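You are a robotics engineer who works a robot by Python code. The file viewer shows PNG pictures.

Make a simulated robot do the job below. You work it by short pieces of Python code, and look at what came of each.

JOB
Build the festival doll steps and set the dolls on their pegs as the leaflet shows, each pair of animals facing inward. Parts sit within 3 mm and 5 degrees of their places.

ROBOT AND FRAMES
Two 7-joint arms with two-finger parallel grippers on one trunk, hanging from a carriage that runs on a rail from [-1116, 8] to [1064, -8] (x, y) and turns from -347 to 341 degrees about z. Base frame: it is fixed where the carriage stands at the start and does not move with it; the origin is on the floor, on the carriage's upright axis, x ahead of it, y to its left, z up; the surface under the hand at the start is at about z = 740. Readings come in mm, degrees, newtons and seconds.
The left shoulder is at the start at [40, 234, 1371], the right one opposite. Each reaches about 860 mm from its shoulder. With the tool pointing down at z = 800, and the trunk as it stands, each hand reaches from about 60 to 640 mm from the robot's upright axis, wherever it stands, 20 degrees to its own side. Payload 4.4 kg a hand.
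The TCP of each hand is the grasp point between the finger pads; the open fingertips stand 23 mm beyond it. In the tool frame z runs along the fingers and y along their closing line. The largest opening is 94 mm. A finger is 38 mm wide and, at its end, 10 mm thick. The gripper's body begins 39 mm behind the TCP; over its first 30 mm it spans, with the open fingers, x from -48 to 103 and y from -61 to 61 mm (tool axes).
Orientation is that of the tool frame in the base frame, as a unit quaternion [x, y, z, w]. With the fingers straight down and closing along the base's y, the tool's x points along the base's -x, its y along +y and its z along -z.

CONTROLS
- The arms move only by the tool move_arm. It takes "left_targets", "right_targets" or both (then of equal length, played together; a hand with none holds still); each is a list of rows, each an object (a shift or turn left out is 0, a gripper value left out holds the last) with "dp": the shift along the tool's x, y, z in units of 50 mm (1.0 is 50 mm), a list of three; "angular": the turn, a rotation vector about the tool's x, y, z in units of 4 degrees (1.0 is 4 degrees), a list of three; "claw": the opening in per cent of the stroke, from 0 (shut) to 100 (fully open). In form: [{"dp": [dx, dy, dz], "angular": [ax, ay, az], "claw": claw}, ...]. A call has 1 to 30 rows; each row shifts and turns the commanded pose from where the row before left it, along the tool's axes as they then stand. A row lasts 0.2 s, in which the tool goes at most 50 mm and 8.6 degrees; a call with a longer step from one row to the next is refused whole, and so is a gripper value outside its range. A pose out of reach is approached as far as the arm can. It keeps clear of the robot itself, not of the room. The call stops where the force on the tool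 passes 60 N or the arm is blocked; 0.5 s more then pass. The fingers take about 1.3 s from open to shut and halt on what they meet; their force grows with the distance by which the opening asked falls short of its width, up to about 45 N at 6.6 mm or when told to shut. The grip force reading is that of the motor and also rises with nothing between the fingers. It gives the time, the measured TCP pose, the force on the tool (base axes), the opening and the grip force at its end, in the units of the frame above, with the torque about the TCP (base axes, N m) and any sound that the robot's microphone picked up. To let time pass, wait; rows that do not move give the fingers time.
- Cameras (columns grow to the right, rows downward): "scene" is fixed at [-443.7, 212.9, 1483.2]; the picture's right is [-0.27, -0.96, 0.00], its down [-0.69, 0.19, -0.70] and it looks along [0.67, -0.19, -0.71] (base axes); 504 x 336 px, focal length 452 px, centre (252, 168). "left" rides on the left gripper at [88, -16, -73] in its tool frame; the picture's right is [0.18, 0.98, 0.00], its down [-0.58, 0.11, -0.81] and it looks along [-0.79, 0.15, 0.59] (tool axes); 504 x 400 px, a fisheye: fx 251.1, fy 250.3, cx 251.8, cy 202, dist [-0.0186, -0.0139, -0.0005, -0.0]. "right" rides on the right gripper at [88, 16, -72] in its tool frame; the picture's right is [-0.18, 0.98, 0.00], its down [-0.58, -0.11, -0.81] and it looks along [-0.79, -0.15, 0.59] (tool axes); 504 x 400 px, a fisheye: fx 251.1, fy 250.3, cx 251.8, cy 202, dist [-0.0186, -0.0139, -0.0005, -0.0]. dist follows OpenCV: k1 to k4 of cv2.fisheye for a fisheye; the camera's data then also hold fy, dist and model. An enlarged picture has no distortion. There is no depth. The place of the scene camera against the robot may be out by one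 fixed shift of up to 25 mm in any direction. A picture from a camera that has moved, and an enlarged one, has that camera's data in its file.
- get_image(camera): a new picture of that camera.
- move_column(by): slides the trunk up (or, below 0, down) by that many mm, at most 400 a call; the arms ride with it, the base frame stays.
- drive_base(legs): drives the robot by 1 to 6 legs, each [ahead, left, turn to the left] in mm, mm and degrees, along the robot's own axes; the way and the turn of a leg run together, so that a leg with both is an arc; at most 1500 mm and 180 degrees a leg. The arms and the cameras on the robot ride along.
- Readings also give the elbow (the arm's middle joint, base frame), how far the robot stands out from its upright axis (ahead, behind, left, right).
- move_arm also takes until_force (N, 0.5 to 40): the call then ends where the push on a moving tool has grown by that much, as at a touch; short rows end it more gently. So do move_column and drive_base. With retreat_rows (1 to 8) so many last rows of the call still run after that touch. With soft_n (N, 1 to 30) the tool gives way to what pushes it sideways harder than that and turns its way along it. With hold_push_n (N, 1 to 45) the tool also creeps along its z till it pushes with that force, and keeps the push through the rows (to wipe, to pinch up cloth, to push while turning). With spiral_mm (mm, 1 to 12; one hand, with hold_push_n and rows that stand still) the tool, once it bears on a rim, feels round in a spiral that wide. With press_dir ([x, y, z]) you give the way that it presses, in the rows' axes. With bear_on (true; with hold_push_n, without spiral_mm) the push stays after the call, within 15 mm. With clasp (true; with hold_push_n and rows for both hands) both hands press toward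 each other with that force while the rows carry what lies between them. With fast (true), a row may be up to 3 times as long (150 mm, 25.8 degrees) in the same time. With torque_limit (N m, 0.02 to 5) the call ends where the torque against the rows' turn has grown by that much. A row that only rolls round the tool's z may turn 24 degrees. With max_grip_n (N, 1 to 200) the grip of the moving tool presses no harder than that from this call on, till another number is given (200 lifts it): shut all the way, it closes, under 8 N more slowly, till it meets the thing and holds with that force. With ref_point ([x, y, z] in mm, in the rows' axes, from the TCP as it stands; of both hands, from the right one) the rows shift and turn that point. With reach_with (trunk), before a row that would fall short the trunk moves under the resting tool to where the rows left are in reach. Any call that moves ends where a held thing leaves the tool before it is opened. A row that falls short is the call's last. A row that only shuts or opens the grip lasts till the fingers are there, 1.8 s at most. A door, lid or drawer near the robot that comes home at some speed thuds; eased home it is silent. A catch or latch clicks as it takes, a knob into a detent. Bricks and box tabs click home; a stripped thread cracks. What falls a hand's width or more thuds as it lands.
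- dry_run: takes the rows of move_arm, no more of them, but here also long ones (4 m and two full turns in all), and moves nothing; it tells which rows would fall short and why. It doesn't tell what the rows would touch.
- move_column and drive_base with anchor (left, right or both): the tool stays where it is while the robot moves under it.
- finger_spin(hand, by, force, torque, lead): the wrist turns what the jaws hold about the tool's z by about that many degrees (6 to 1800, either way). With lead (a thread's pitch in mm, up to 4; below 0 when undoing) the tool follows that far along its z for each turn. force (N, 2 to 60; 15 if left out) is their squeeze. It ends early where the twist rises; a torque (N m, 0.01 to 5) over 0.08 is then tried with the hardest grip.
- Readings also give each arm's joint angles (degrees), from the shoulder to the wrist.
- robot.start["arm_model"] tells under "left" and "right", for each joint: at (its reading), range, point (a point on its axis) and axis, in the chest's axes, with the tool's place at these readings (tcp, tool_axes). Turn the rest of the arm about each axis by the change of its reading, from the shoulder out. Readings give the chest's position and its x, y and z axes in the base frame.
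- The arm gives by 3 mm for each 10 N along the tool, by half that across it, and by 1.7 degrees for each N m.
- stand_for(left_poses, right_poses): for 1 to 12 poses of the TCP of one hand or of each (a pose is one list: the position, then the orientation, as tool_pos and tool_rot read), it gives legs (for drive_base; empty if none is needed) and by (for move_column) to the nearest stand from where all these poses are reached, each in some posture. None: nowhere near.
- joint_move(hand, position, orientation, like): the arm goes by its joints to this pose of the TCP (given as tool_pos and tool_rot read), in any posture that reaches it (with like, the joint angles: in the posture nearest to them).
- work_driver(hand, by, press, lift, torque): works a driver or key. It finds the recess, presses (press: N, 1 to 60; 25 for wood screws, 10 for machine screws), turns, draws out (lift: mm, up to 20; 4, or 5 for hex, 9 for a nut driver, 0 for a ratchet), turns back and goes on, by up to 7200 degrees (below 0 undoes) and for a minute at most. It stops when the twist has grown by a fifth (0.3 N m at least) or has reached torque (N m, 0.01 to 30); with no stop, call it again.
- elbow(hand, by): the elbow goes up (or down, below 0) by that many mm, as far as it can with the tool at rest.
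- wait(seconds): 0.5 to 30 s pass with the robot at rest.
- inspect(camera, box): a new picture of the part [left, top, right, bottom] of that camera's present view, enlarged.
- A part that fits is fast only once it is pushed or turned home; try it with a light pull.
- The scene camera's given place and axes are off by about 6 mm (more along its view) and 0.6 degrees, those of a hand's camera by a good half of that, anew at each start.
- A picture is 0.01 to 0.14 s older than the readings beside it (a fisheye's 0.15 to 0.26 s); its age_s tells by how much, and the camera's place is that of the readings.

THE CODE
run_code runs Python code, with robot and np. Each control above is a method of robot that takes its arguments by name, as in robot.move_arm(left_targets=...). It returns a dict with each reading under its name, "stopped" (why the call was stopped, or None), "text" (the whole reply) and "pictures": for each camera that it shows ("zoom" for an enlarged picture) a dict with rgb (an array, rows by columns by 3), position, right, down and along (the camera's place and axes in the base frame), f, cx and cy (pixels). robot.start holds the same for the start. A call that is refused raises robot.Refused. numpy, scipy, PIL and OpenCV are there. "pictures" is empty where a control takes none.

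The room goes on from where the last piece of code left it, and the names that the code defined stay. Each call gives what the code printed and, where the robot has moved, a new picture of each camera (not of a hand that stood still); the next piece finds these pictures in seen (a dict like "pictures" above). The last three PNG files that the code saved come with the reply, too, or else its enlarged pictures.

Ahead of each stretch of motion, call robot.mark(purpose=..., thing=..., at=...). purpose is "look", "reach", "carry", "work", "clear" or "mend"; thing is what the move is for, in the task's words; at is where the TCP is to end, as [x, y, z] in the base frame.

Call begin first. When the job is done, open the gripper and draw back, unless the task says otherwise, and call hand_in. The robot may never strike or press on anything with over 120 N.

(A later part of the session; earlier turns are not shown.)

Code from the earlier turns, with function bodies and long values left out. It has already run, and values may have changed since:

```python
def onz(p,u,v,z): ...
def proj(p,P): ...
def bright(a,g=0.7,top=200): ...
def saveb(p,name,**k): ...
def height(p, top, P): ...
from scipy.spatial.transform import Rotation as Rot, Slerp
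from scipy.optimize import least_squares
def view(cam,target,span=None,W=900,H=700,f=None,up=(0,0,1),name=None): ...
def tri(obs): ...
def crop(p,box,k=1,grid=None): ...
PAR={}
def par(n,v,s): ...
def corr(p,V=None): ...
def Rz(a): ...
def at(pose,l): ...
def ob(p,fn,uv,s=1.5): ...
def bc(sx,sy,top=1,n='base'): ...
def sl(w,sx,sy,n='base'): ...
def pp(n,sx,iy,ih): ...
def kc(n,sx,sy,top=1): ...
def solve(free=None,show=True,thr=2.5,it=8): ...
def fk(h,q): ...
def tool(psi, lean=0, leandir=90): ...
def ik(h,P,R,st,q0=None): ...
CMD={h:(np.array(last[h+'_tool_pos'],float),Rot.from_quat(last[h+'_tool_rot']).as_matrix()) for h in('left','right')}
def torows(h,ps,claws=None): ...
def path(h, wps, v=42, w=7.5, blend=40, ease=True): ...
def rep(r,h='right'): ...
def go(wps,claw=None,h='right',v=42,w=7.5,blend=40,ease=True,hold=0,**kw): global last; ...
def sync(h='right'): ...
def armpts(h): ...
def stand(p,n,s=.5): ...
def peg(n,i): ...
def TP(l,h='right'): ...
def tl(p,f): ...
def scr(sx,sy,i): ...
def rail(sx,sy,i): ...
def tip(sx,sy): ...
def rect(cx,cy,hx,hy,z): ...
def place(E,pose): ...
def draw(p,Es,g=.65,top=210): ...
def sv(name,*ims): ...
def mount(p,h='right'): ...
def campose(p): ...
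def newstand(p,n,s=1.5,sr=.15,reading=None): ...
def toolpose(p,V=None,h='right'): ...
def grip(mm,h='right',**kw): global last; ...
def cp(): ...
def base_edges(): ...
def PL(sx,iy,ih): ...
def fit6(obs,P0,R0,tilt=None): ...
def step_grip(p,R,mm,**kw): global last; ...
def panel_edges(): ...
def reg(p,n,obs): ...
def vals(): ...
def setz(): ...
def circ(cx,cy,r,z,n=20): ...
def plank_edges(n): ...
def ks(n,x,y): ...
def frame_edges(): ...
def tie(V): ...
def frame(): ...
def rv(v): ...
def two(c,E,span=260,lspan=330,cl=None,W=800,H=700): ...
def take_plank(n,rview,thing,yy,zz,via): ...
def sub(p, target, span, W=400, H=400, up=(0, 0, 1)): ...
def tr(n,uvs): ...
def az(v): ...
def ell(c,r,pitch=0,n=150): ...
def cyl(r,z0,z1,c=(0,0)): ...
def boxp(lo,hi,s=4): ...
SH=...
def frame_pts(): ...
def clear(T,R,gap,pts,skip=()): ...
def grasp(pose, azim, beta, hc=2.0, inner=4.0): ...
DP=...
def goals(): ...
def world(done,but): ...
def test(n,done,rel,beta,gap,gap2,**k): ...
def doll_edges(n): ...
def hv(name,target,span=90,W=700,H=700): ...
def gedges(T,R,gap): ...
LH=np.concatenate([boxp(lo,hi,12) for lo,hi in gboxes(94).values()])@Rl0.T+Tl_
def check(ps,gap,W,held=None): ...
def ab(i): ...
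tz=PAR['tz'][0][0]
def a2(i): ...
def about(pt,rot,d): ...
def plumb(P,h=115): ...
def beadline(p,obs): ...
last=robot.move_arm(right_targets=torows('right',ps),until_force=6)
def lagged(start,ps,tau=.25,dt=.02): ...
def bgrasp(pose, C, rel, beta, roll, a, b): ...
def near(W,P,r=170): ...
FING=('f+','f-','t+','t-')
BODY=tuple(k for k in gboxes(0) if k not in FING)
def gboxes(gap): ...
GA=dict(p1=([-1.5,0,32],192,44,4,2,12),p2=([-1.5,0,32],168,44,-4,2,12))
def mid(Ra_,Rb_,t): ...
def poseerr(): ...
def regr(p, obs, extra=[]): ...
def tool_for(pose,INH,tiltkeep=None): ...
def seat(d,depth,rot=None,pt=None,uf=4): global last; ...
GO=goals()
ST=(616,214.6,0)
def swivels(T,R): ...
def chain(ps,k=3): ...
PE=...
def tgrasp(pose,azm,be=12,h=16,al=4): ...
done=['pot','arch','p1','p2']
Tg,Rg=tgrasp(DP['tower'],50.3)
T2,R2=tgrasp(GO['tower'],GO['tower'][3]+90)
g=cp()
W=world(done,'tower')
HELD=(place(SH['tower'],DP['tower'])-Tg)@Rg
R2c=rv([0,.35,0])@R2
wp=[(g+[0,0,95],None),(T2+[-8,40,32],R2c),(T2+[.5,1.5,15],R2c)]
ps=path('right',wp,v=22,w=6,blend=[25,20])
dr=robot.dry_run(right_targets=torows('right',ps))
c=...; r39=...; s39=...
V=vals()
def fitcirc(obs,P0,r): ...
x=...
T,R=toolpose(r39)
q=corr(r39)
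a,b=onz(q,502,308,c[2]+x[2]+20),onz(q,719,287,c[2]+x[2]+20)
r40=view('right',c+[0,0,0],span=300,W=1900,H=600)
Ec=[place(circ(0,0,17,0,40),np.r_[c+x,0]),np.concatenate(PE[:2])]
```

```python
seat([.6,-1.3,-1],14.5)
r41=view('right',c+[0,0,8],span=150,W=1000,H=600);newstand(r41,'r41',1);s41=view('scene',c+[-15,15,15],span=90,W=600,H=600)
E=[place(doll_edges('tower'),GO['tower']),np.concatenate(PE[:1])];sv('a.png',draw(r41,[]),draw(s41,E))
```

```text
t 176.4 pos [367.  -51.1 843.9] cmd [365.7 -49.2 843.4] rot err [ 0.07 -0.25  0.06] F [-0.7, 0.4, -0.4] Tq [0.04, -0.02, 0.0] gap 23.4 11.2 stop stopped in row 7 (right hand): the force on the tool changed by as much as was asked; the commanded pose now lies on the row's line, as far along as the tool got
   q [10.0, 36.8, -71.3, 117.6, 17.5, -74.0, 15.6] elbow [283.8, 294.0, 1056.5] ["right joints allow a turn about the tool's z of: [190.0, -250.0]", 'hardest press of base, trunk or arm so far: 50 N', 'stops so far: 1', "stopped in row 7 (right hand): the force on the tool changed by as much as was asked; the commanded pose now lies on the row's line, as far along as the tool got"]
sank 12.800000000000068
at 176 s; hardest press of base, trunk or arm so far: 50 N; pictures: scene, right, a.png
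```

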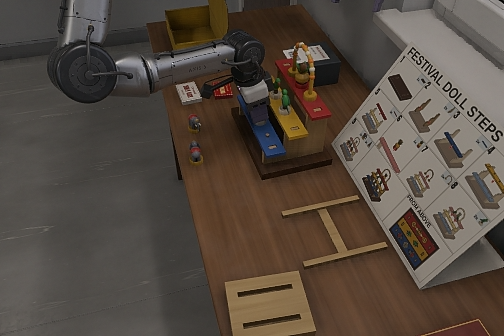

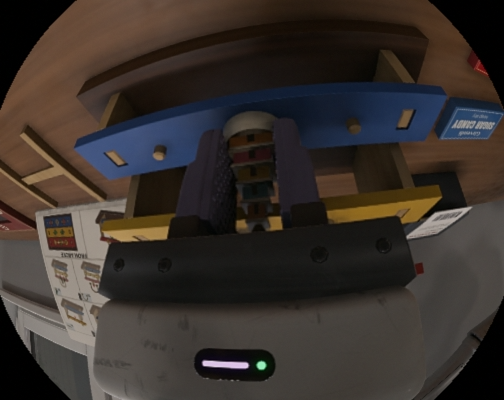

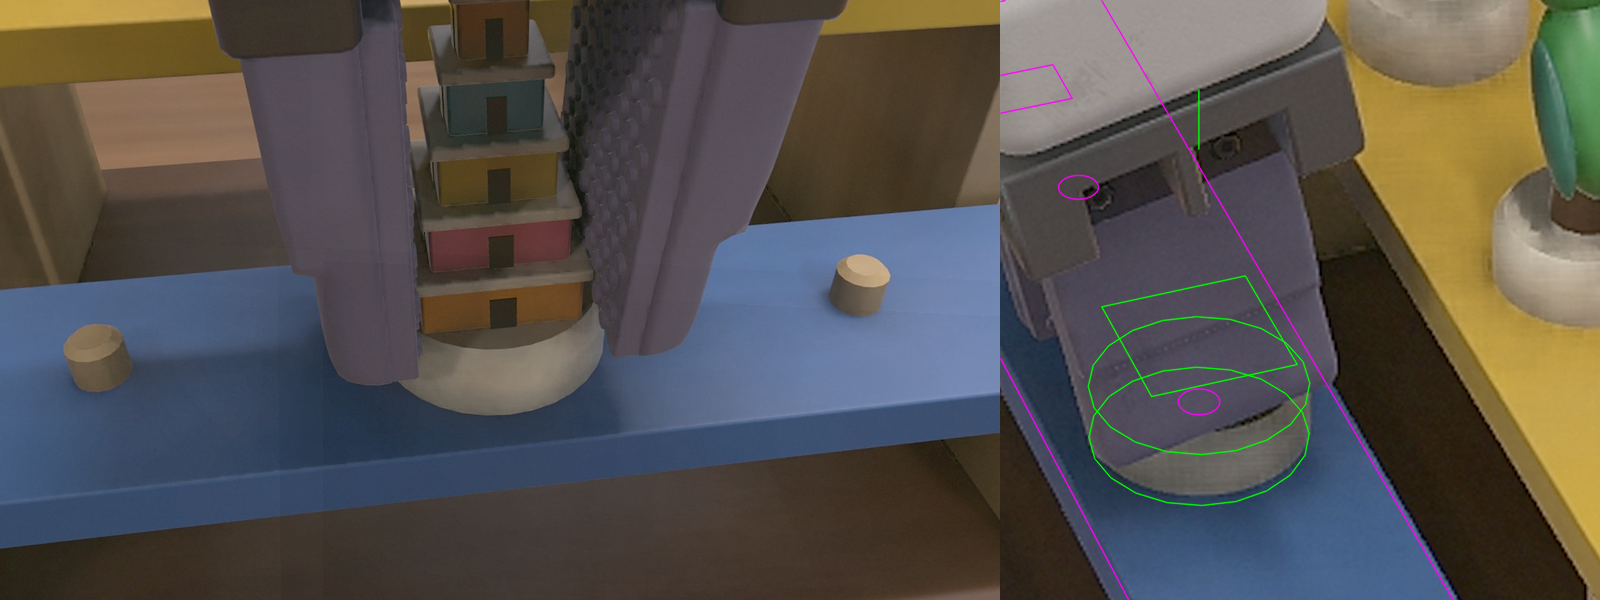

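```python
done=['pot','arch','p1','p2','tower']
GA['el1']=([-2,0,33],186,28,4,4,14);Tg,Rg=bgrasp(DP['el1'],*GA['el1']);T2,R2=bgrasp(GO['el1'],*GA['el1'])
allp=np.concatenate(list(world(done,'el1').values()));print([(clear(T2+[0,0,dz],R2,27,allp,FING),clear(T2+[0,0,dz],R2,27,allp,BODY)) for dz in(0,13)])
BOXES=np.concatenate([boxp([530,-170,739],[640,115,760],10),boxp([760,-80,739],[800,85,820],10),boxp([760,-115,820],[800,-50,1030],10)])
W=world(done,None);W.update(left=LH,boxes=BOXES)
out=cp()+[-1.2,42,28];wp=[(out+[25,45,25],mid(CMD['right'][1],Rg,.3)),(Tg+[0,0,70],Rg)]
check(path('right',[(out,None)],v=16),42,W);ps=path('right',[(out,None)]+wp+[(Tg,Rg)],v=30,w=7.5,blend=[0,30,10]);check(ps,42,W);chain(ps,4)
dr=robot.dry_run(right_targets=torows('right',ps));print(dr['text'])
if 'every row' in dr['text'] and min(clear(T,R,42,np.concatenate([W[k] for k in W if k not in('tower','el1')]))[1] for T,R in ps[2:])>12:
    robot.mark(purpose='clear',thing='tower doll',at=out.tolist())
    grip(42);go([(out,None)],v=16)
    robot.mark(purpose='reach',thing='elephant',at=Tg.tolist())
    go(wp+[(Tg+[0,1,1.5],Rg)],v=24,w=7.5,blend=[30,10])
    r42=hv('r42',DP['el1'][:3]+[-3,0,28],span=85);s42=view('scene',DP['el1'][:3]+[-10,10,35],span=130,W=700,H=700)
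    E=[place(doll_edges('el1'),DP['el1']),gedges(Tg,Rg,42)[:24]];sv('a.png',draw(r42,E[:1]),draw(s42,E));print(toolpose(r42)[0]-Tg)
```

```text
[(('c-', 16.2), ('t-', 1.4)), (('c-', 28.8), ('f-', 2.1))]
6 tower/f-:9 tower/f-:10 tower/f-:12 tower/f-:16 tower/f-:22 tower/f-:25
22 tower/f-:10 tower/f-:12 tower/f-:26 tower/f-:32 tower/f-:39 tower/f-:46 tower/f-:53 tower/f-:59 tower/f-:65 tower/f-:72 el1/f+:66 el1/f+:59 el1/f+:55 el1/f+:52 el1/f+:50 el1/f+:48 el1/f+:47 el1/f+:45 el1/f+:33 el1/f+:12 el1/f+:7 el1/f+:7
[  9.  40. -71. 122.  17. -74.  17.] 0.0 [ 277.  318. 1071.]
[  6.  45. -75. 131.  10. -82.  -0.] 0.0 [ 278.  349. 1088.]
[  3.  45. -80. 133.  -4. -88. -24.] 0.0 [ 296.  360. 1085.]
[ -1.  44. -86. 130. -19. -88. -46.] 0.0 [ 317.  368. 1080.]
[ -4.  44. -93. 125. -33. -86. -67.] 0.0 [ 332.  377. 1080.]
[ -2.  40. -95. 110. -35. -77. -63.] 0.0 [ 338.  357. 1064.]
every row is in reach
t 177.2 pos [367.  -51.1 843.8] cmd [365.7 -49.2 843.4] rot err [ 0.23 -0.25  0.06] F [0.3, 0.2, -0.7] Tq [0.0, 0.0, -0.01] gap 42.4 0.0 stop None
   q [10.0, 36.8, -71.3, 117.6, 17.5, -74.0, 15.6] elbow [283.8, 294.0, 1056.5] ["right joints allow a turn about the tool's z of: [190.0, -250.0]", 'hardest press of base, trunk or arm so far: 50 N', 'stops so far: 1']
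t 178.8 pos [364.3  -8.1 872.4] cmd [364.5  -7.2 871.4] rot err [ 0.07 -0.25  0.06] F [0.3, 0.1, 0.5] Tq [-0.02, 0.01, 0.01] gap 42.4 0.0 stop None
   q [7.6, 44.1, -70.5, 126.1, 17.3, -74.6, 16.9] elbow [274.1, 333.5, 1083.2] ["right joints allow a turn about the tool's z of: [210.0, -250.0]", 'hardest press of base, trunk or arm so far: 50 N', 'stops so far: 1']
t 183.5 pos [464.3  95.  785.1] cmd [465.   95.4 784.2] rot err [ 0.17 -0.3  -0.01] F [0.2, 0.4, 0.1] Tq [0.0, 0.02, -0.03] gap 42.4 0.1 stop None
   q [15.8, 36.6, -118.8, 111.0, -27.2, -86.1, -49.1] elbow [276.6, 291.3, 1058.8] ["right joints allow a turn about the tool's z of: [330.0, -140.0]", 'hardest press of base, trunk or arm so far: 50 N', 'stops so far: 1']
[-0.5  1.   2.8]
at 183 s; hardest press of base, trunk or arm so far: 50 N; pictures: scene, right, a.png
```

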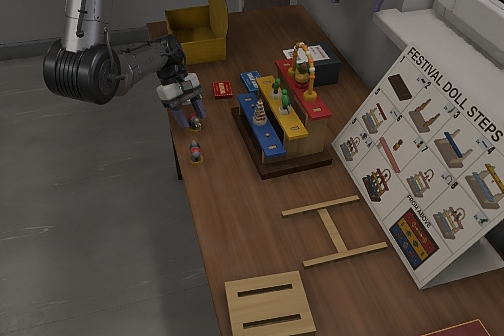

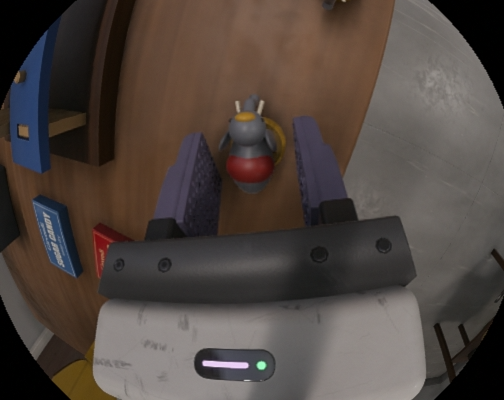

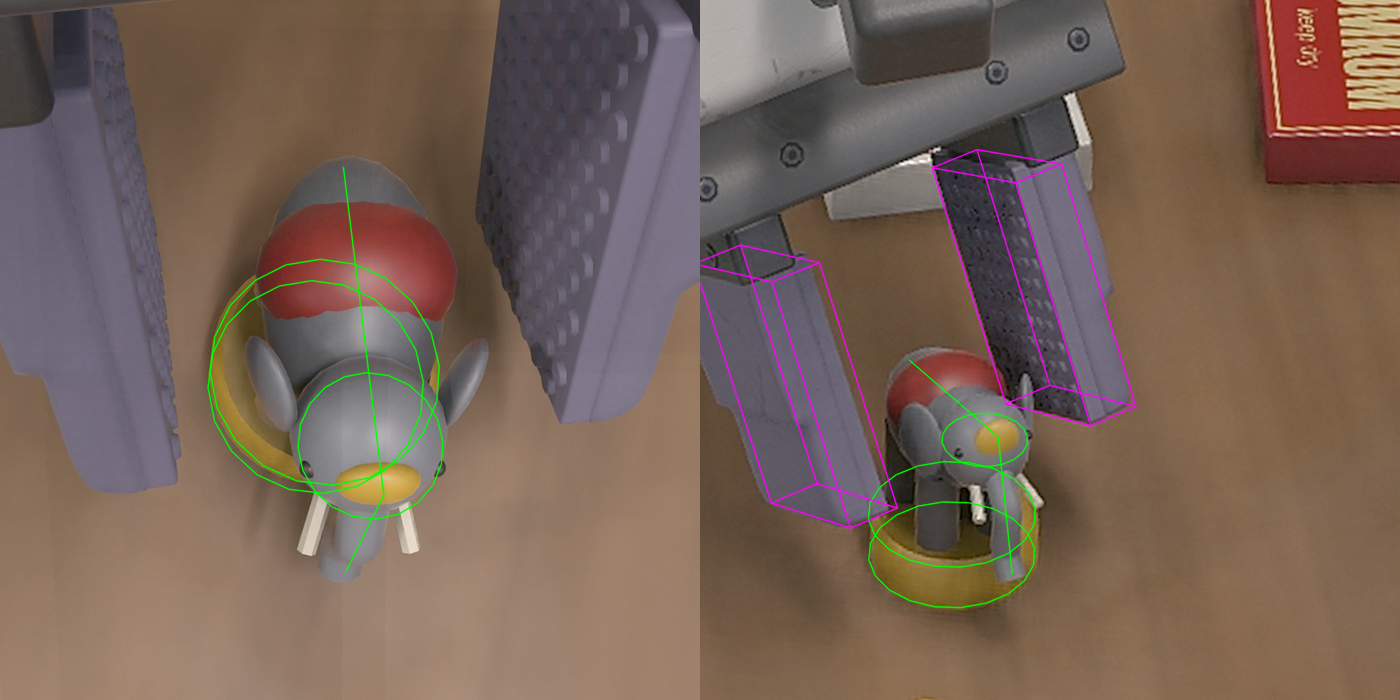

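```python
def pairaz(p,pairs,z0):
    q=corr(p);return [round((az(onz(q,*a,z0+h)-onz(q,*b,z0+h))+90)%360,1) for a,b,h in pairs]
print(pairaz(r42,[((255,337),(482,341),39),((307,469),(441,468),40),((307,553),(410,551),30)],tz))
grip(0,max_grip_n=14)
r43=hv('r43',DP['el1'][:3]+[-3,0,28],span=75,W=800,H=800);s43=view('scene',DP['el1'][:3]+[-10,10,35],span=130,W=700,H=700)
sv('a.png',draw(r43,[]),draw(s43,E[:1]))
```

```text
[194.7, 195.0, 195.0]
t 185.5 pos [464.4  94.8 785.1] cmd [465.   95.4 784.2] rot err [ 0.17 -0.3  -0.01] F [-0.5, -0.1, -0.5] Tq [0.01, 0.0, 0.01] gap 21.3 12.8 stop None
   q [15.8, 36.6, -118.8, 111.0, -27.2, -86.1, -49.1] elbow [276.6, 291.3, 1058.8] ["right joints allow a turn about the tool's z of: [330.0, -140.0]", 'hardest press of base, trunk or arm so far: 50 N', 'stops so far: 1']
at 186 s; hardest press of base, trunk or arm so far: 50 N; pictures: scene, right, a.png
```

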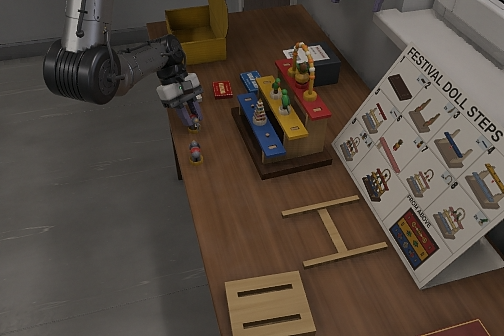

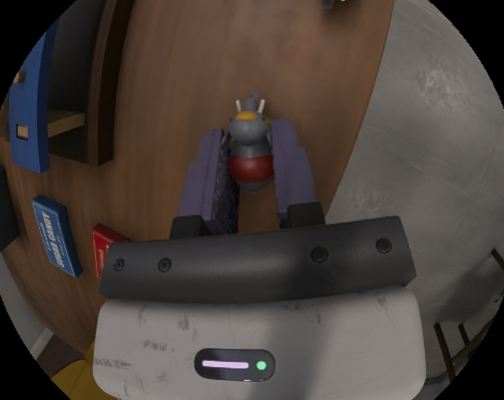

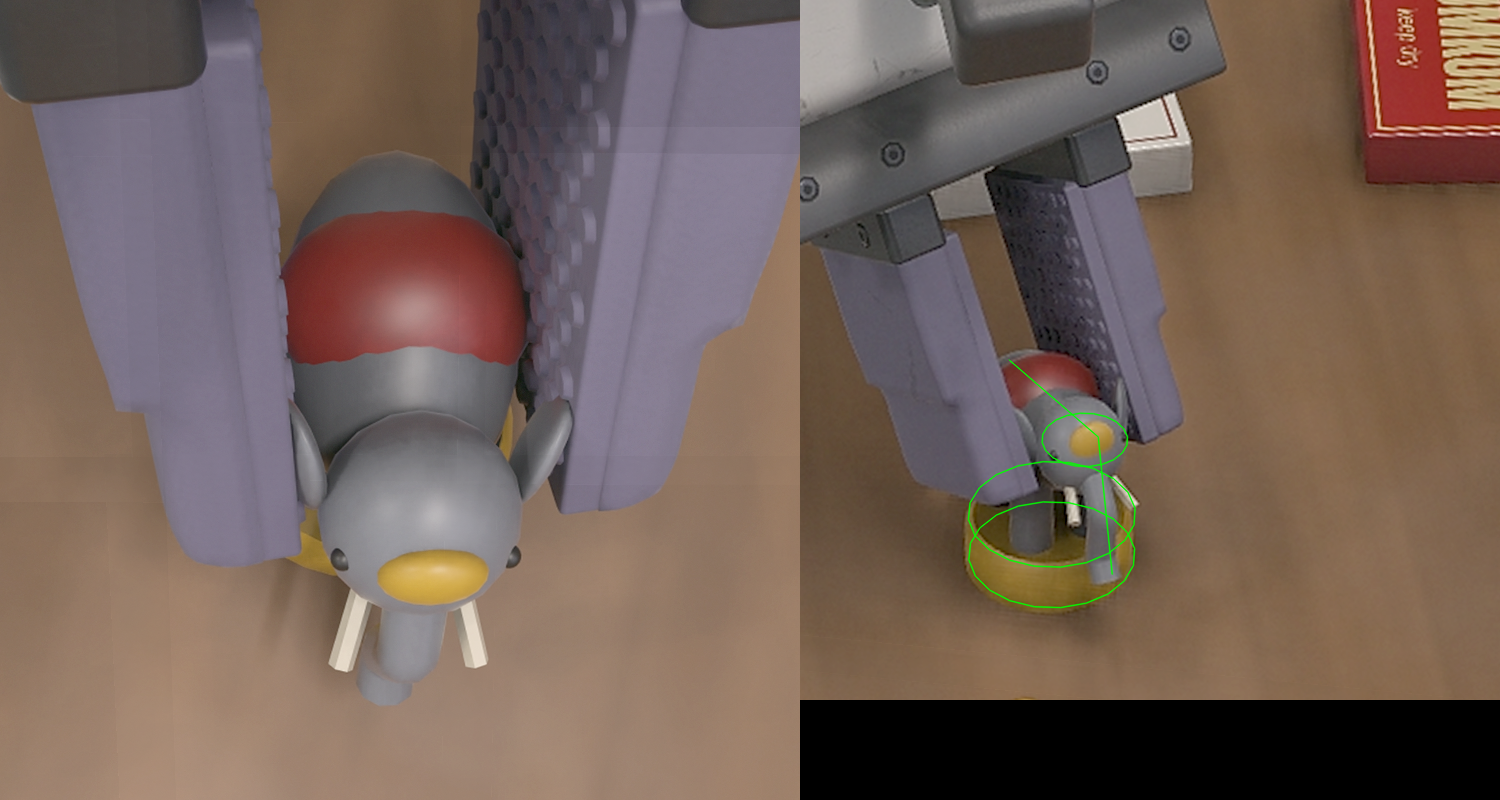

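```python
DP['el1'][3]=194.9
EF=dict(eL=[20,-7.2,40],eR=[20,7.2,40],tL=[28,-5.7,31],tR=[28,5.7,31],patch=[21,0,44])
regr(r42,[(at(DP['el1'],[0,0,10]),(323,377))],[(s42,scr(1,1,1),(7,189)),(s42,scr(1,1,2),(92,155)),(s42,scr(1,-1,2),(297,72)),(s42,scr(1,-1,1),(379,39))])
for k,a,b in[('eL',(307,469),(258,454)),('eR',(441,468),(330,436)),('tL',(307,551),(279,521)),('tR',(410,549),(341,505)),('patch',(378,484),(297,437))]:
    X,e=tri([(corr(r42),a),(corr(s42),b)]);X=onz(corr(r42),*a,X[2]);EF[k]=Rz(194.9).T@(X-DP['el1'][:3]);print(k,EF[k],e)
r43['stand']='n_r42';print(r43['position']-r42['position'])
Pn,Rn=fit6([(r43,EF[k],uv) for k,uv in[('eL',(339,559)),('eR',(513,557)),('tL',(341,667)),('tR',(476,663)),('patch',(433,577))]]+[(s43,EF['patch'],(291,439)),(s43,[0,0,0],(248,558))],DP['el1'][:3],Rz(194.9))
T,R=toolpose(r42);INH=(R.T@(Pn-T),R.T@Rn);print(T-cp());T2,R2=tool_for(GO['el1'],INH);HELD=SH['el']@INH[1].T+INH[0]
W=world(done,'el1');W.update(boxes=BOXES,left=LH);g=cp()
wp=[(g+[0,0,92],None),(T2+[3,36,24],R2)];ps=path('right',wp,v=26,w=5,blend=30);check(ps+[(T2+[0,15,18],R2),(T2+[0,0,14],R2),(T2,R2)],22,W,HELD)
dr=robot.dry_run(right_targets=torows('right',ps+[(T2,R2)]));print(dr['text'])
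if 'every row' in dr['text'] and Rn[2,2]>np.cos(np.radians(2.5)):
    robot.mark(purpose='carry',thing='elephant',at=T2.tolist())
    go(wp,v=26,w=5,blend=30);e=poseerr();print(e)
    go([(T2+[0,.5,14]-e*.5,R2)],v=5,ease=False,until_force=3.5);c=GO['el1'][:3]
    r44=hv('r44',c+[-40,0,10],span=190,W=800,H=1000);s44=view('scene',c+[-15,15,35],span=150,W=900,H=1000);s44['stand']='n_r44'
    E=[place(doll_edges('el1'),GO['el1']+[0,0,14,0]),np.concatenate(PE+[place(doll_edges('tower'),GO['tower'])])];sv('a.png',draw(r44,E[1:]),draw(s44,E));print(toolpose(r44)[0]-T2)
```

```text
regr [ 1.05 -0.46 -3.21 -0.13 -0.11 -0.05] [ 1.4 -1.2  0.7 -0.6  0.8 -0.8 -0.3 -0.  -0.5  0. ]
eL [16.7 -6.5 38.9] [0.44, 0.44]
eR [16.6  7.9 38.6] [0.49, 0.49]
tL [24.5 -5.3 28.4] [0.39, 0.39]
tR [24.5  6.5 28.3] [0.72, 0.72]
patch [18.7  0.3 42.3] [0.52, 0.52]
[ 0.  -0.2  0. ]
offset from target [-1.07  0.7  -0.05  0.31  0.79  0.97] res [ 0.9  0.8  0.6 -1.  -0.2  0.1 -1.6 -0.6 -0.4  0.6 -0.2 -0.5  0.9  0.2]
[ 0.9 -0.  -1.5]
13 boxes/t-:47(59) boxes/f-:54(61) boxes/f-:68(69) boxes/f-:86(82) frame/f-:100(91) frame/f-:79(71) frame/f-:59(50) frame/f-:44(32) frame/f-:41(25) frame/f-:40(24) frame/f-:20(18) frame/f-:4(14) frame/f-:4(1)
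every row is in reach
t 187.9 pos [438.  -17.5 871.8] cmd [439.2 -18.  869.9] rot err [ 0.25 -0.31 -0.08] F [-0.4, 0.2, -0.5] Tq [0.01, 0.03, -0.02] gap 21.2 12.3 stop None
   q [18.7, 28.8, -103.2, 122.8, -12.5, -103.6, -54.3] elbow [278.0, 231.6, 1041.8] ["right joints allow a turn about the tool's z of: [300.0, -160.0]", 'hardest press of base, trunk or arm so far: 50 N', 'stops so far: 1']
[-0.7  0.5  1.9]
t 189.9 pos [435.6 -54.7 860.1] cmd [436.5 -53.8 858.9] rot err [ 0.17 -0.31  0.05] F [0.0, 0.7, -0.6] Tq [-0.01, 0.04, -0.01] gap 21.2 12.5 stop None
   q [19.8, 24.2, -100.8, 117.5, -9.7, -102.2, -55.7] elbow [284.4, 202.6, 1033.9] ["right joints allow a turn about the tool's z of: [270.0, -170.0]", 'hardest press of base, trunk or arm so far: 50 N', 'stops so far: 1']
[ 0.5 -0.8 15.4]
at 190 s; hardest press of base, trunk or arm so far: 50 N; pictures: scene, right, a.png
```

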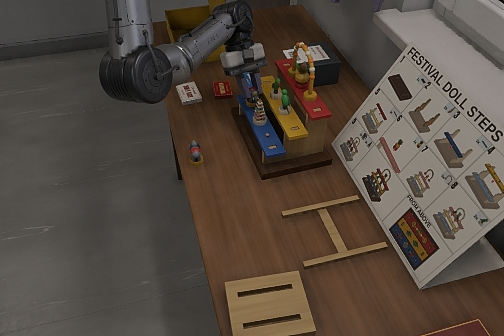

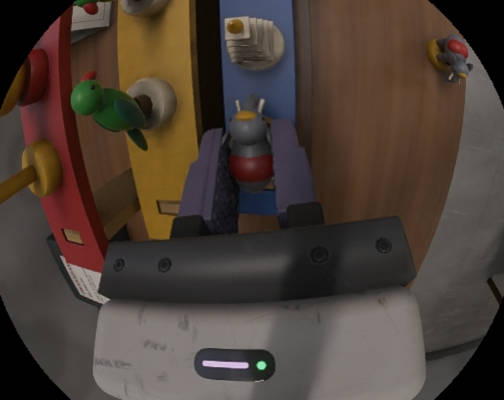

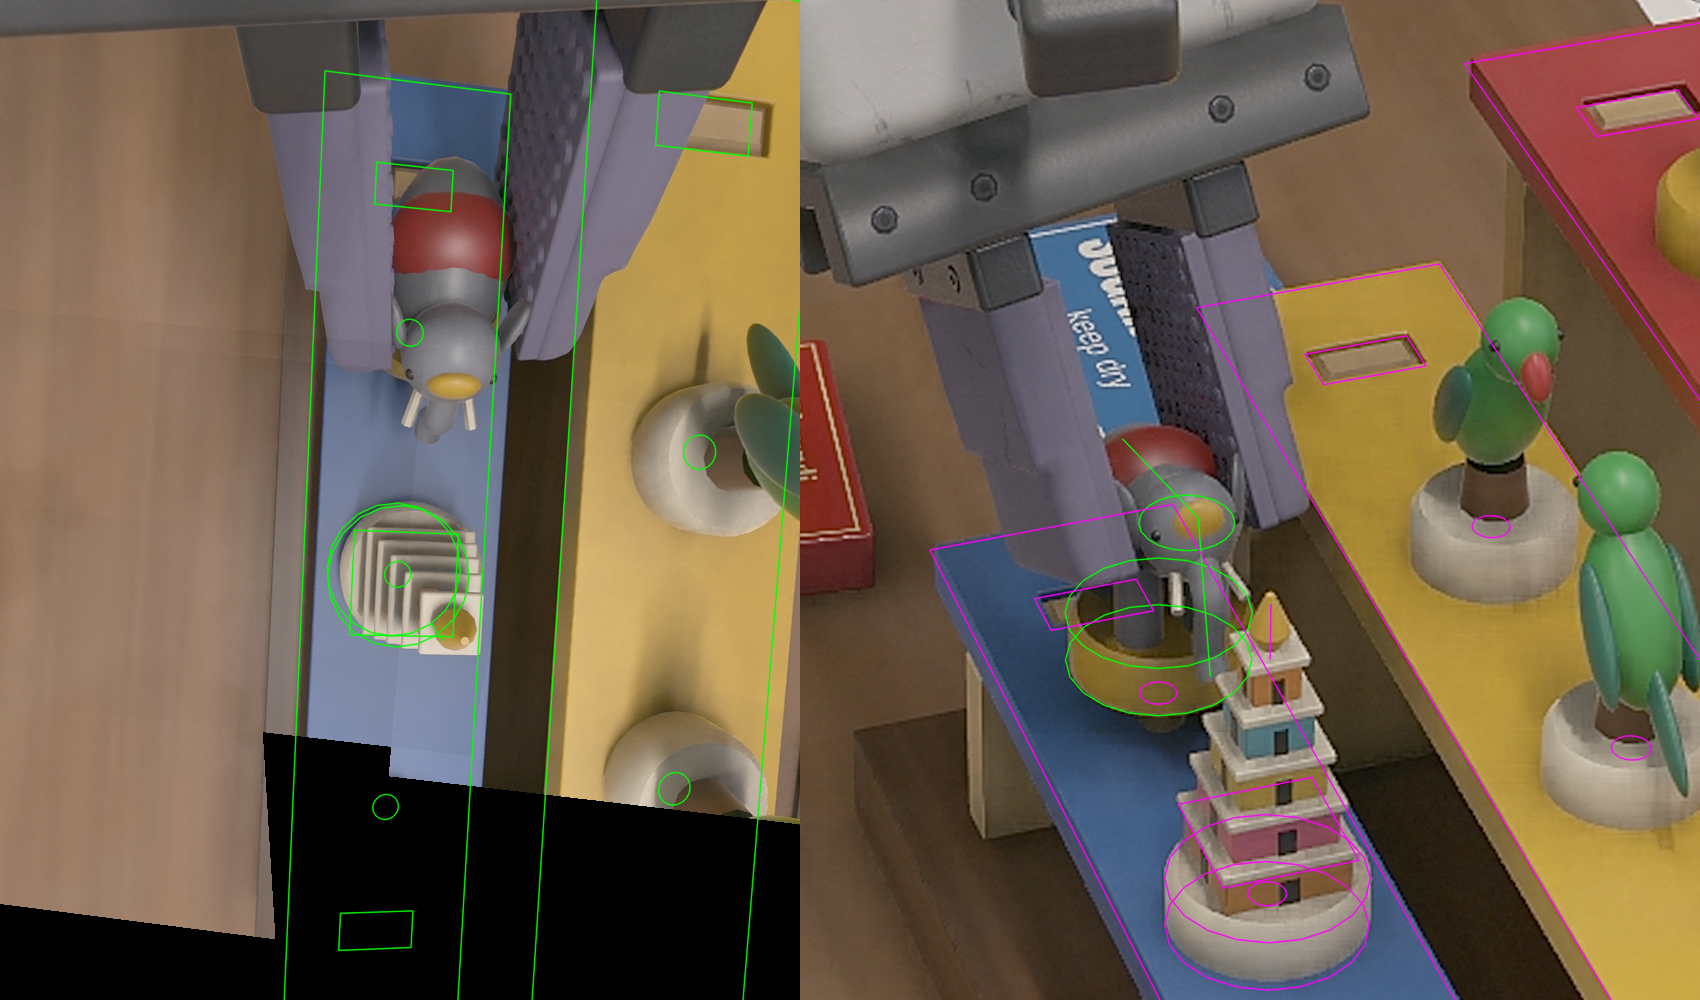

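```python
V=vals();q=corr(s44)
regr(r44,[(ks('YY',100,-9.6)(V),(773,103)),(ks('YY',90,-9.6)(V),(769,157)),(GO['tower'][:3]+[0,-.3,10],(409,573)),(GO['tower'][:3]+[0,-.3,67],(465,641))],[(s44,scr(1,1,1),(84,219)),(s44,scr(1,1,2),(184,186)),(s44,scr(1,-1,2),(421,109)),(s44,scr(1,-1,1),(517,76))])
T,R=toolpose(r44);print('by in-hand',T+R@INH[0]-c,Rot.from_matrix(R@INH[1]@Rz(GO['el1'][3]).T).as_rotvec(degrees=True))
Pn,Rn=fit6([(r44,EF[k],uv) for k,uv in[('eL',(409,374)),('eR',(494,378)),('tL',(407,425)),('tR',(471,428)),('patch',(454,385))]]+[(s44,EF['patch'],(398,519)),(s44,EF['eL'],(355,536)),(s44,EF['tL'],(378,611)),(s44,[0,0,0],(360,659))],c,Rz(GO['el1'][3]))
print('tower yaw',pairaz(r44,[((420,653),(479,655),58)],c[2]),pairaz(r44,[((358,531),(358,633),20)],c[2]))
```

```text
regr [-1.59  1.61 -2.39  0.39 -0.13  0.06] [-2.7 -2.  -2.8 -2.1 -0.4  1.4 -3.5  0.4 -0.5 -1.  -1.3 -0.2 -1.4  0.3 -1.9  1.9]
by in-hand [ 0.3  1.  14.1] [ 0.6 -0.4  0.2]
offset from target [-0.06 -0.14 14.11 -1.01  0.06  0.44] res [ 2.3 -0.2  1.7  0.6  2.1  0.2  1.5  0.3  0.7  0.8 -4.8 -0.6 -4.3  0.5 -4.6  1.3 -0.4  0.1]
tower yaw [180.8] [94.5]
at 190 s; hardest press of base, trunk or arm so far: 50 N; pictures: none, as the robot has not moved
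```

```python
seat([-.1,-.3,-2],15)
s45=view('scene',c+[-15,15,25],span=100,W=700,H=700)
E=[place(doll_edges('el1'),GO['el1']),np.concatenate(PE)];sv('a.png',draw(s45,E))
done=['pot','arch','p1','p2','tower','el1'];W=world(done,'el2');allp=np.concatenate(list(W.values()))
def lgrasp(pose,C,rel,beta,roll,a,b):
    azm=pose[3]+rel;R=rv(Rz(pose[3])[:,0]*roll)@tool(azm,beta,azm);return at(pose,C)-R@[-a,0,b],R
for f_,ga in((lgrasp,([-2,0,33],174,22,-4,4,14)),(lgrasp,([-2,0,33],174,16,-4,6,14)),(bgrasp,([-2,0,33],173,28,-4,4,14))):
    T2,R2=f_(GO['el2'],*ga);print([(clear(T2+[0,0,dz],R2,27,allp,FING),clear(T2+[0,0,dz],R2,27,allp,BODY)) for dz in(0,13)],clear(*f_(DP['el2'],*ga),42,allp),ik('right',T2,R2,ST),ik('right',*f_(DP['el2'],*ga),ST))
```

```text
t 191.0 pos [435.  -53.9 857.3] cmd [436.4 -54.1 856.8] rot err [ 0.17 -0.31  0.05] F [0.3, -0.5, -0.8] Tq [0.03, -0.01, 0.03] gap 21.2 12.3 stop stopped in row 3 (right hand): the force on the tool changed by as much as was asked; the commanded pose now lies on the row's line, as far along as the tool got
   q [19.7, 24.4, -100.9, 117.1, -9.9, -101.7, -55.5] elbow [284.9, 206.5, 1034.9] ["right joints allow a turn about the tool's z of: [260.0, -170.0]", 'hardest press of base, trunk or arm so far: 50 N', 'stops so far: 1', "stopped in row 3 (right hand): the force on the tool changed by as much as was asked; the commanded pose now lies on the row's line, as far along as the tool got"]
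sank 2.800000000000068
[(('c-', 20.1), ('t-', 1.5)), (('c-', 32.2), ('f-', 1.9))] ('f-', 96.6) (array([ 10.6,  32.9, -50.7, 104.1,  51.5, -82.1, -94.4]), np.float64(0.000904187835752829), array([ 280.6,  275.6, 1051.6])) (array([ -8.1,  50. , -49. , 105.5,  52.3, -58.7, -98.8]), np.float64(0.00213434016599971), array([ 309.1,  402.8, 1110.7]))
[(('c-', 23.3), ('t-', 1.6)), (('c-', 29.9), ('f-', 1.6))] ('f-', 96.7) (array([ 11.4,  33.8, -53.8, 106.5,  45.3, -81.2, -90. ]), np.float64(0.0010064505334076315), array([ 276.1,  277.6, 1054.7])) (array([ -7.1,  51. , -52.6, 107.9,  43.3, -57.3, -90.8]), np.float64(0.004783449565140655), array([ 304. ,  404. , 1114.7]))
[(('c+', 16.4), ('f+', 1.6)), (('c+', 28.9), ('f+', 2.1))] ('f+', 96.8) (array([ 10.7,  32.6, -48.9, 101.2,  58.3, -82.3,  82.4]), np.float64(0.005471495515784983), array([ 280.3,  273.8, 1051.1])) (array([-10.4,  47.7, -43.1, 102.5,  60.2, -62.2,  73.4]), np.float64(0.0034714941179880606), array([ 322.1,  400.9, 1102.4]))
at 191 s; hardest press of base, trunk or arm so far: 50 N; pictures: scene, right, a.png
```

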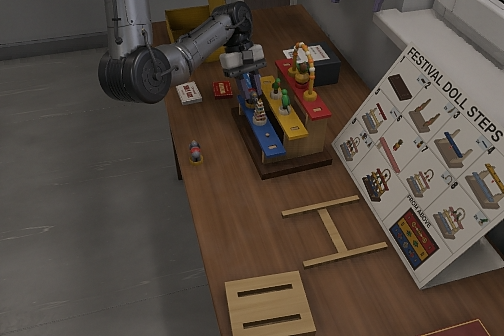

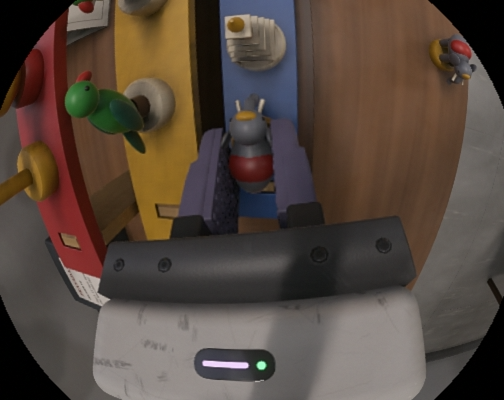

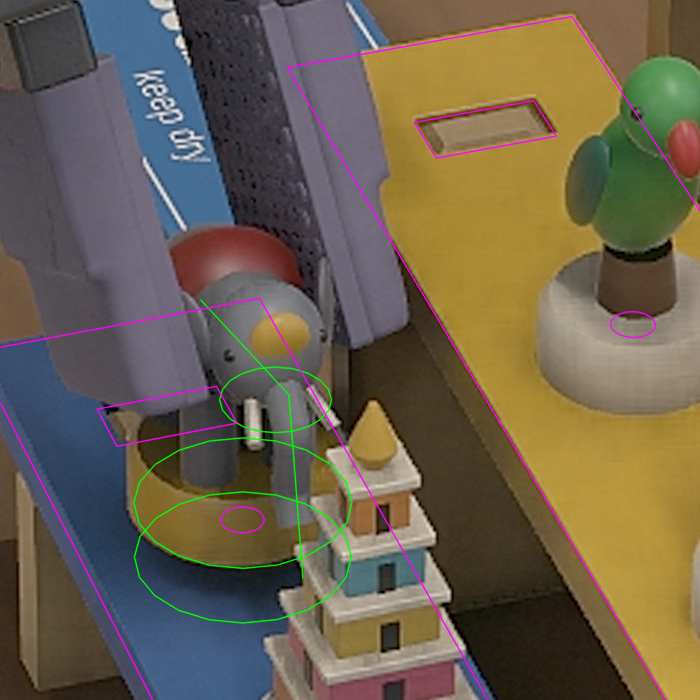

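```python
r46=hv('r46',c+[-15,-15,35],span=130,W=900,H=900);s46=view('scene',c+[-15,5,60],span=130,W=900,H=900);s46['stand']='n_r46'
l46=view('left',c+[0,-20,45],span=110,W=100,H=100)
T,R=toolpose(r46);sv('a.png',draw(r46,[np.concatenate(PE)]),draw(s46,[gedges(T,R,21.3)[:48],np.concatenate(PE)]))
BBp=PAR['BB'][0]
for l in([19,-20.7,23],[-19,-20.7,23],[19,-23.7,5],[-19,-23.7,5]): print(l,Rz(BBp[3]).T@(T+R@l-BBp[:3]))
print(last['text'][-600:])
```

```text
[19, -20.7, 23] [ 46.7 -22.1  45.4]
[-19, -20.7, 23] [ 80.4 -19.2  28.1]
[19, -23.7, 5] [ 55.  -22.8  61.6]
[-19, -23.7, 5] [ 88.8 -19.9  44.3]
17.1, -9.9, -101.7, -55.5]
right_elbow: [284.9, 206.5, 1034.9]
right joints allow a turn about the tool's z of: [260.0, -170.0]
trunk travel left (down, up): [-506.0, 264.0]
robot x, y, heading: [616.9, -5.8, -145.5]
stands out: [344.0, 94.0, 448.0, 427.0]
chest position: [615.0, -5.8, 1367.6]
chest axes: [[-0.8239, -0.5668, 0.0], [0.5668, -0.8239, 0.0], [0.0, 0.0, 1.0]]
hardest press of base, trunk or arm so far: 50 N
stops so far: 1
stopped in row 3 (right hand): the force on the tool changed by as much as was asked; the commanded pose now lies on the row's line, as far along as the tool got
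at 191 s; hardest press of base, trunk or arm so far: 50 N; pictures: a.png
```

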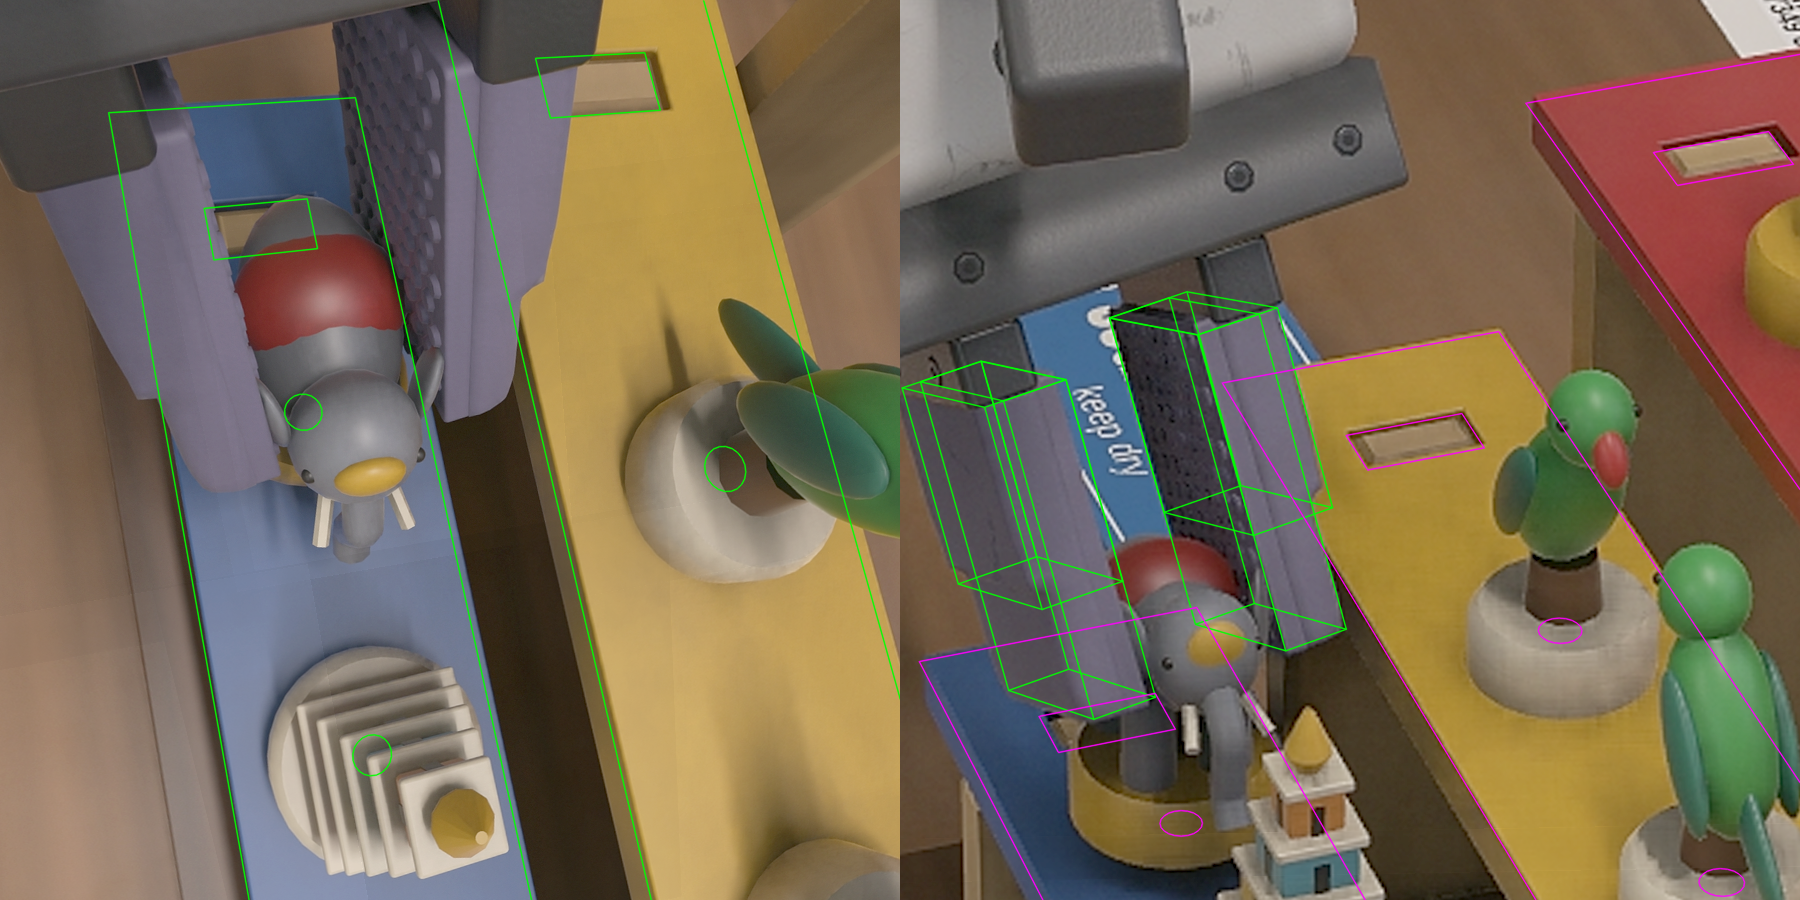

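```python
V=vals()
regr(r46,[(ks('YY',100,-9.6)(V),(655,50)),(ks('YY',90,-9.6)(V),(671,109)),(GO['tower'][:3]+[0,-.3,10],(381,757)),(GO['tower'][:3]+[0,-.3,67],(482,838)),(ks('BB',100,-10.1)(V),(318,194))],[(s46,scr(1,1,2),(69,267)),(s46,scr(1,-1,2),(339,176)),(s46,scr(1,-1,1),(448,140))])
T,R=toolpose(r46);print('by in-hand',T+R@INH[0]-c)
Pn,Rn=fit6([(r46,EF[k],uv) for k,uv in[('eL',(308,475)),('eR',(421,455)),('tL',(321,544)),('tR',(408,526)),('patch',(370,476))]]+[(s46,EF['patch'],(316,643)),(s46,EF['eL'],(267,663)),(s46,EF['tL'],(293,750)),(s46,[0,0,0],(276,805))],c,Rz(GO['el1'][3]))
```

```text
regr [-0.76  0.31 -1.32  0.05  0.06  0.18] [-0.5  0.2 -0.8 -0.3  0.4  0.3  1.1 -0.4 -0.9  0.9  0.8 -0.4  0.   0.3 -0.5  0.2]
by in-hand [-0.1  1.4 10.9]
offset from target [-0.41  0.99 10.8  -0.46  0.35  0.23] res [ 0.3 -0.1  0.6 -1.2  0.4  0.4 -0.2  0.5  0.9  0.2 -1.   0.  -0.5  0.6 -0.8  0.1  0.  -0.2]
at 191 s; hardest press of base, trunk or arm so far: 50 N; pictures: none, as the robot has not moved
```

```python
seat([.3,-1.3,0],13.5,uf=5)
s45=view('scene',c+[-15,15,25],span=100,W=700,H=700);r47=hv('r47',c+[-15,-15,35],span=130,W=700,H=700)
E=[place(doll_edges('el1'),GO['el1']),np.concatenate(PE)];sv('a.png',draw(r47,[]),draw(s45,E))
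```

```text
t 192.2 pos [436.4 -56.3 857.4] cmd [436.7 -55.4 856.9] rot err [ 0.28 -0.3   0.03] F [-0.1, -0.2, -0.2] Tq [0.0, -0.01, -0.01] gap 21.2 12.3 stop stopped in row 3 (right hand): the force on the tool changed by as much as was asked; the commanded pose now lies on the row's line, as far along as the tool got
   q [19.8, 24.1, -100.8, 116.9, -9.8, -101.8, -55.7] elbow [283.2, 204.6, 1032.2] ["right joints allow a turn about the tool's z of: [260.0, -170.0]", 'hardest press of base, trunk or arm so far: 50 N', 'stops so far: 1', "stopped in row 3 (right hand): the force on the tool changed by as much as was asked; the commanded pose now lies on the row's line, as far along as the tool got"]
sank -0.10000000000002274
at 192 s; hardest press of base, trunk or arm so far: 50 N; pictures: scene, a.png
```

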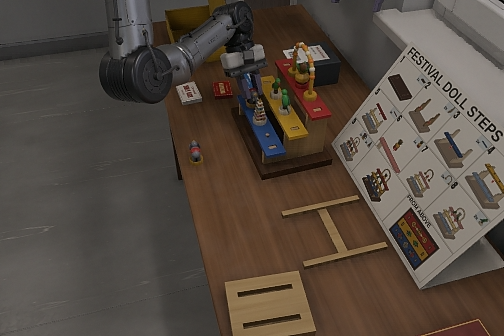

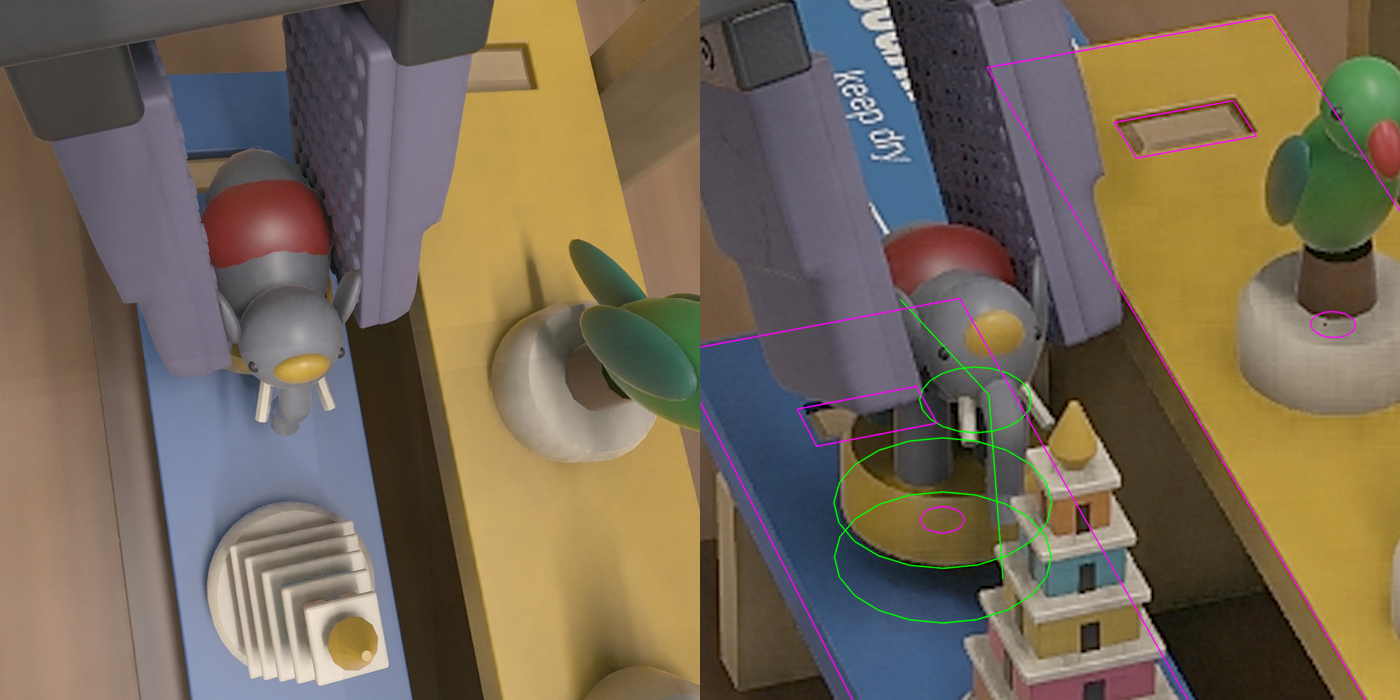

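```python
EF=dict(eL=[18.9,-7.1,40.3],eR=[18.9,7.1,40.3],tL=[26.7,-5.8,30],tR=[26.7,5.8,30],patch=[20.9,0,44])
r48=hv('r48',c+[-15,-15,35],span=130,W=1000,H=1000);s48=view('scene',c+[-15,5,55],span=135,W=900,H=1000);s48['stand']='n_r48'
sv('a.png',draw(r48,[]),draw(s48,[]))
sv('b.png',draw(sub(r42,DP['el1'][:3]+[0,0,10],55,660,660,up=-CMD['right'][1][:,2]),[place(circ(0,0,16,8.5,40),DP['el1'])]))
```

```text
at 192 s; hardest press of base, trunk or arm so far: 50 N; pictures: a.png, b.png
```

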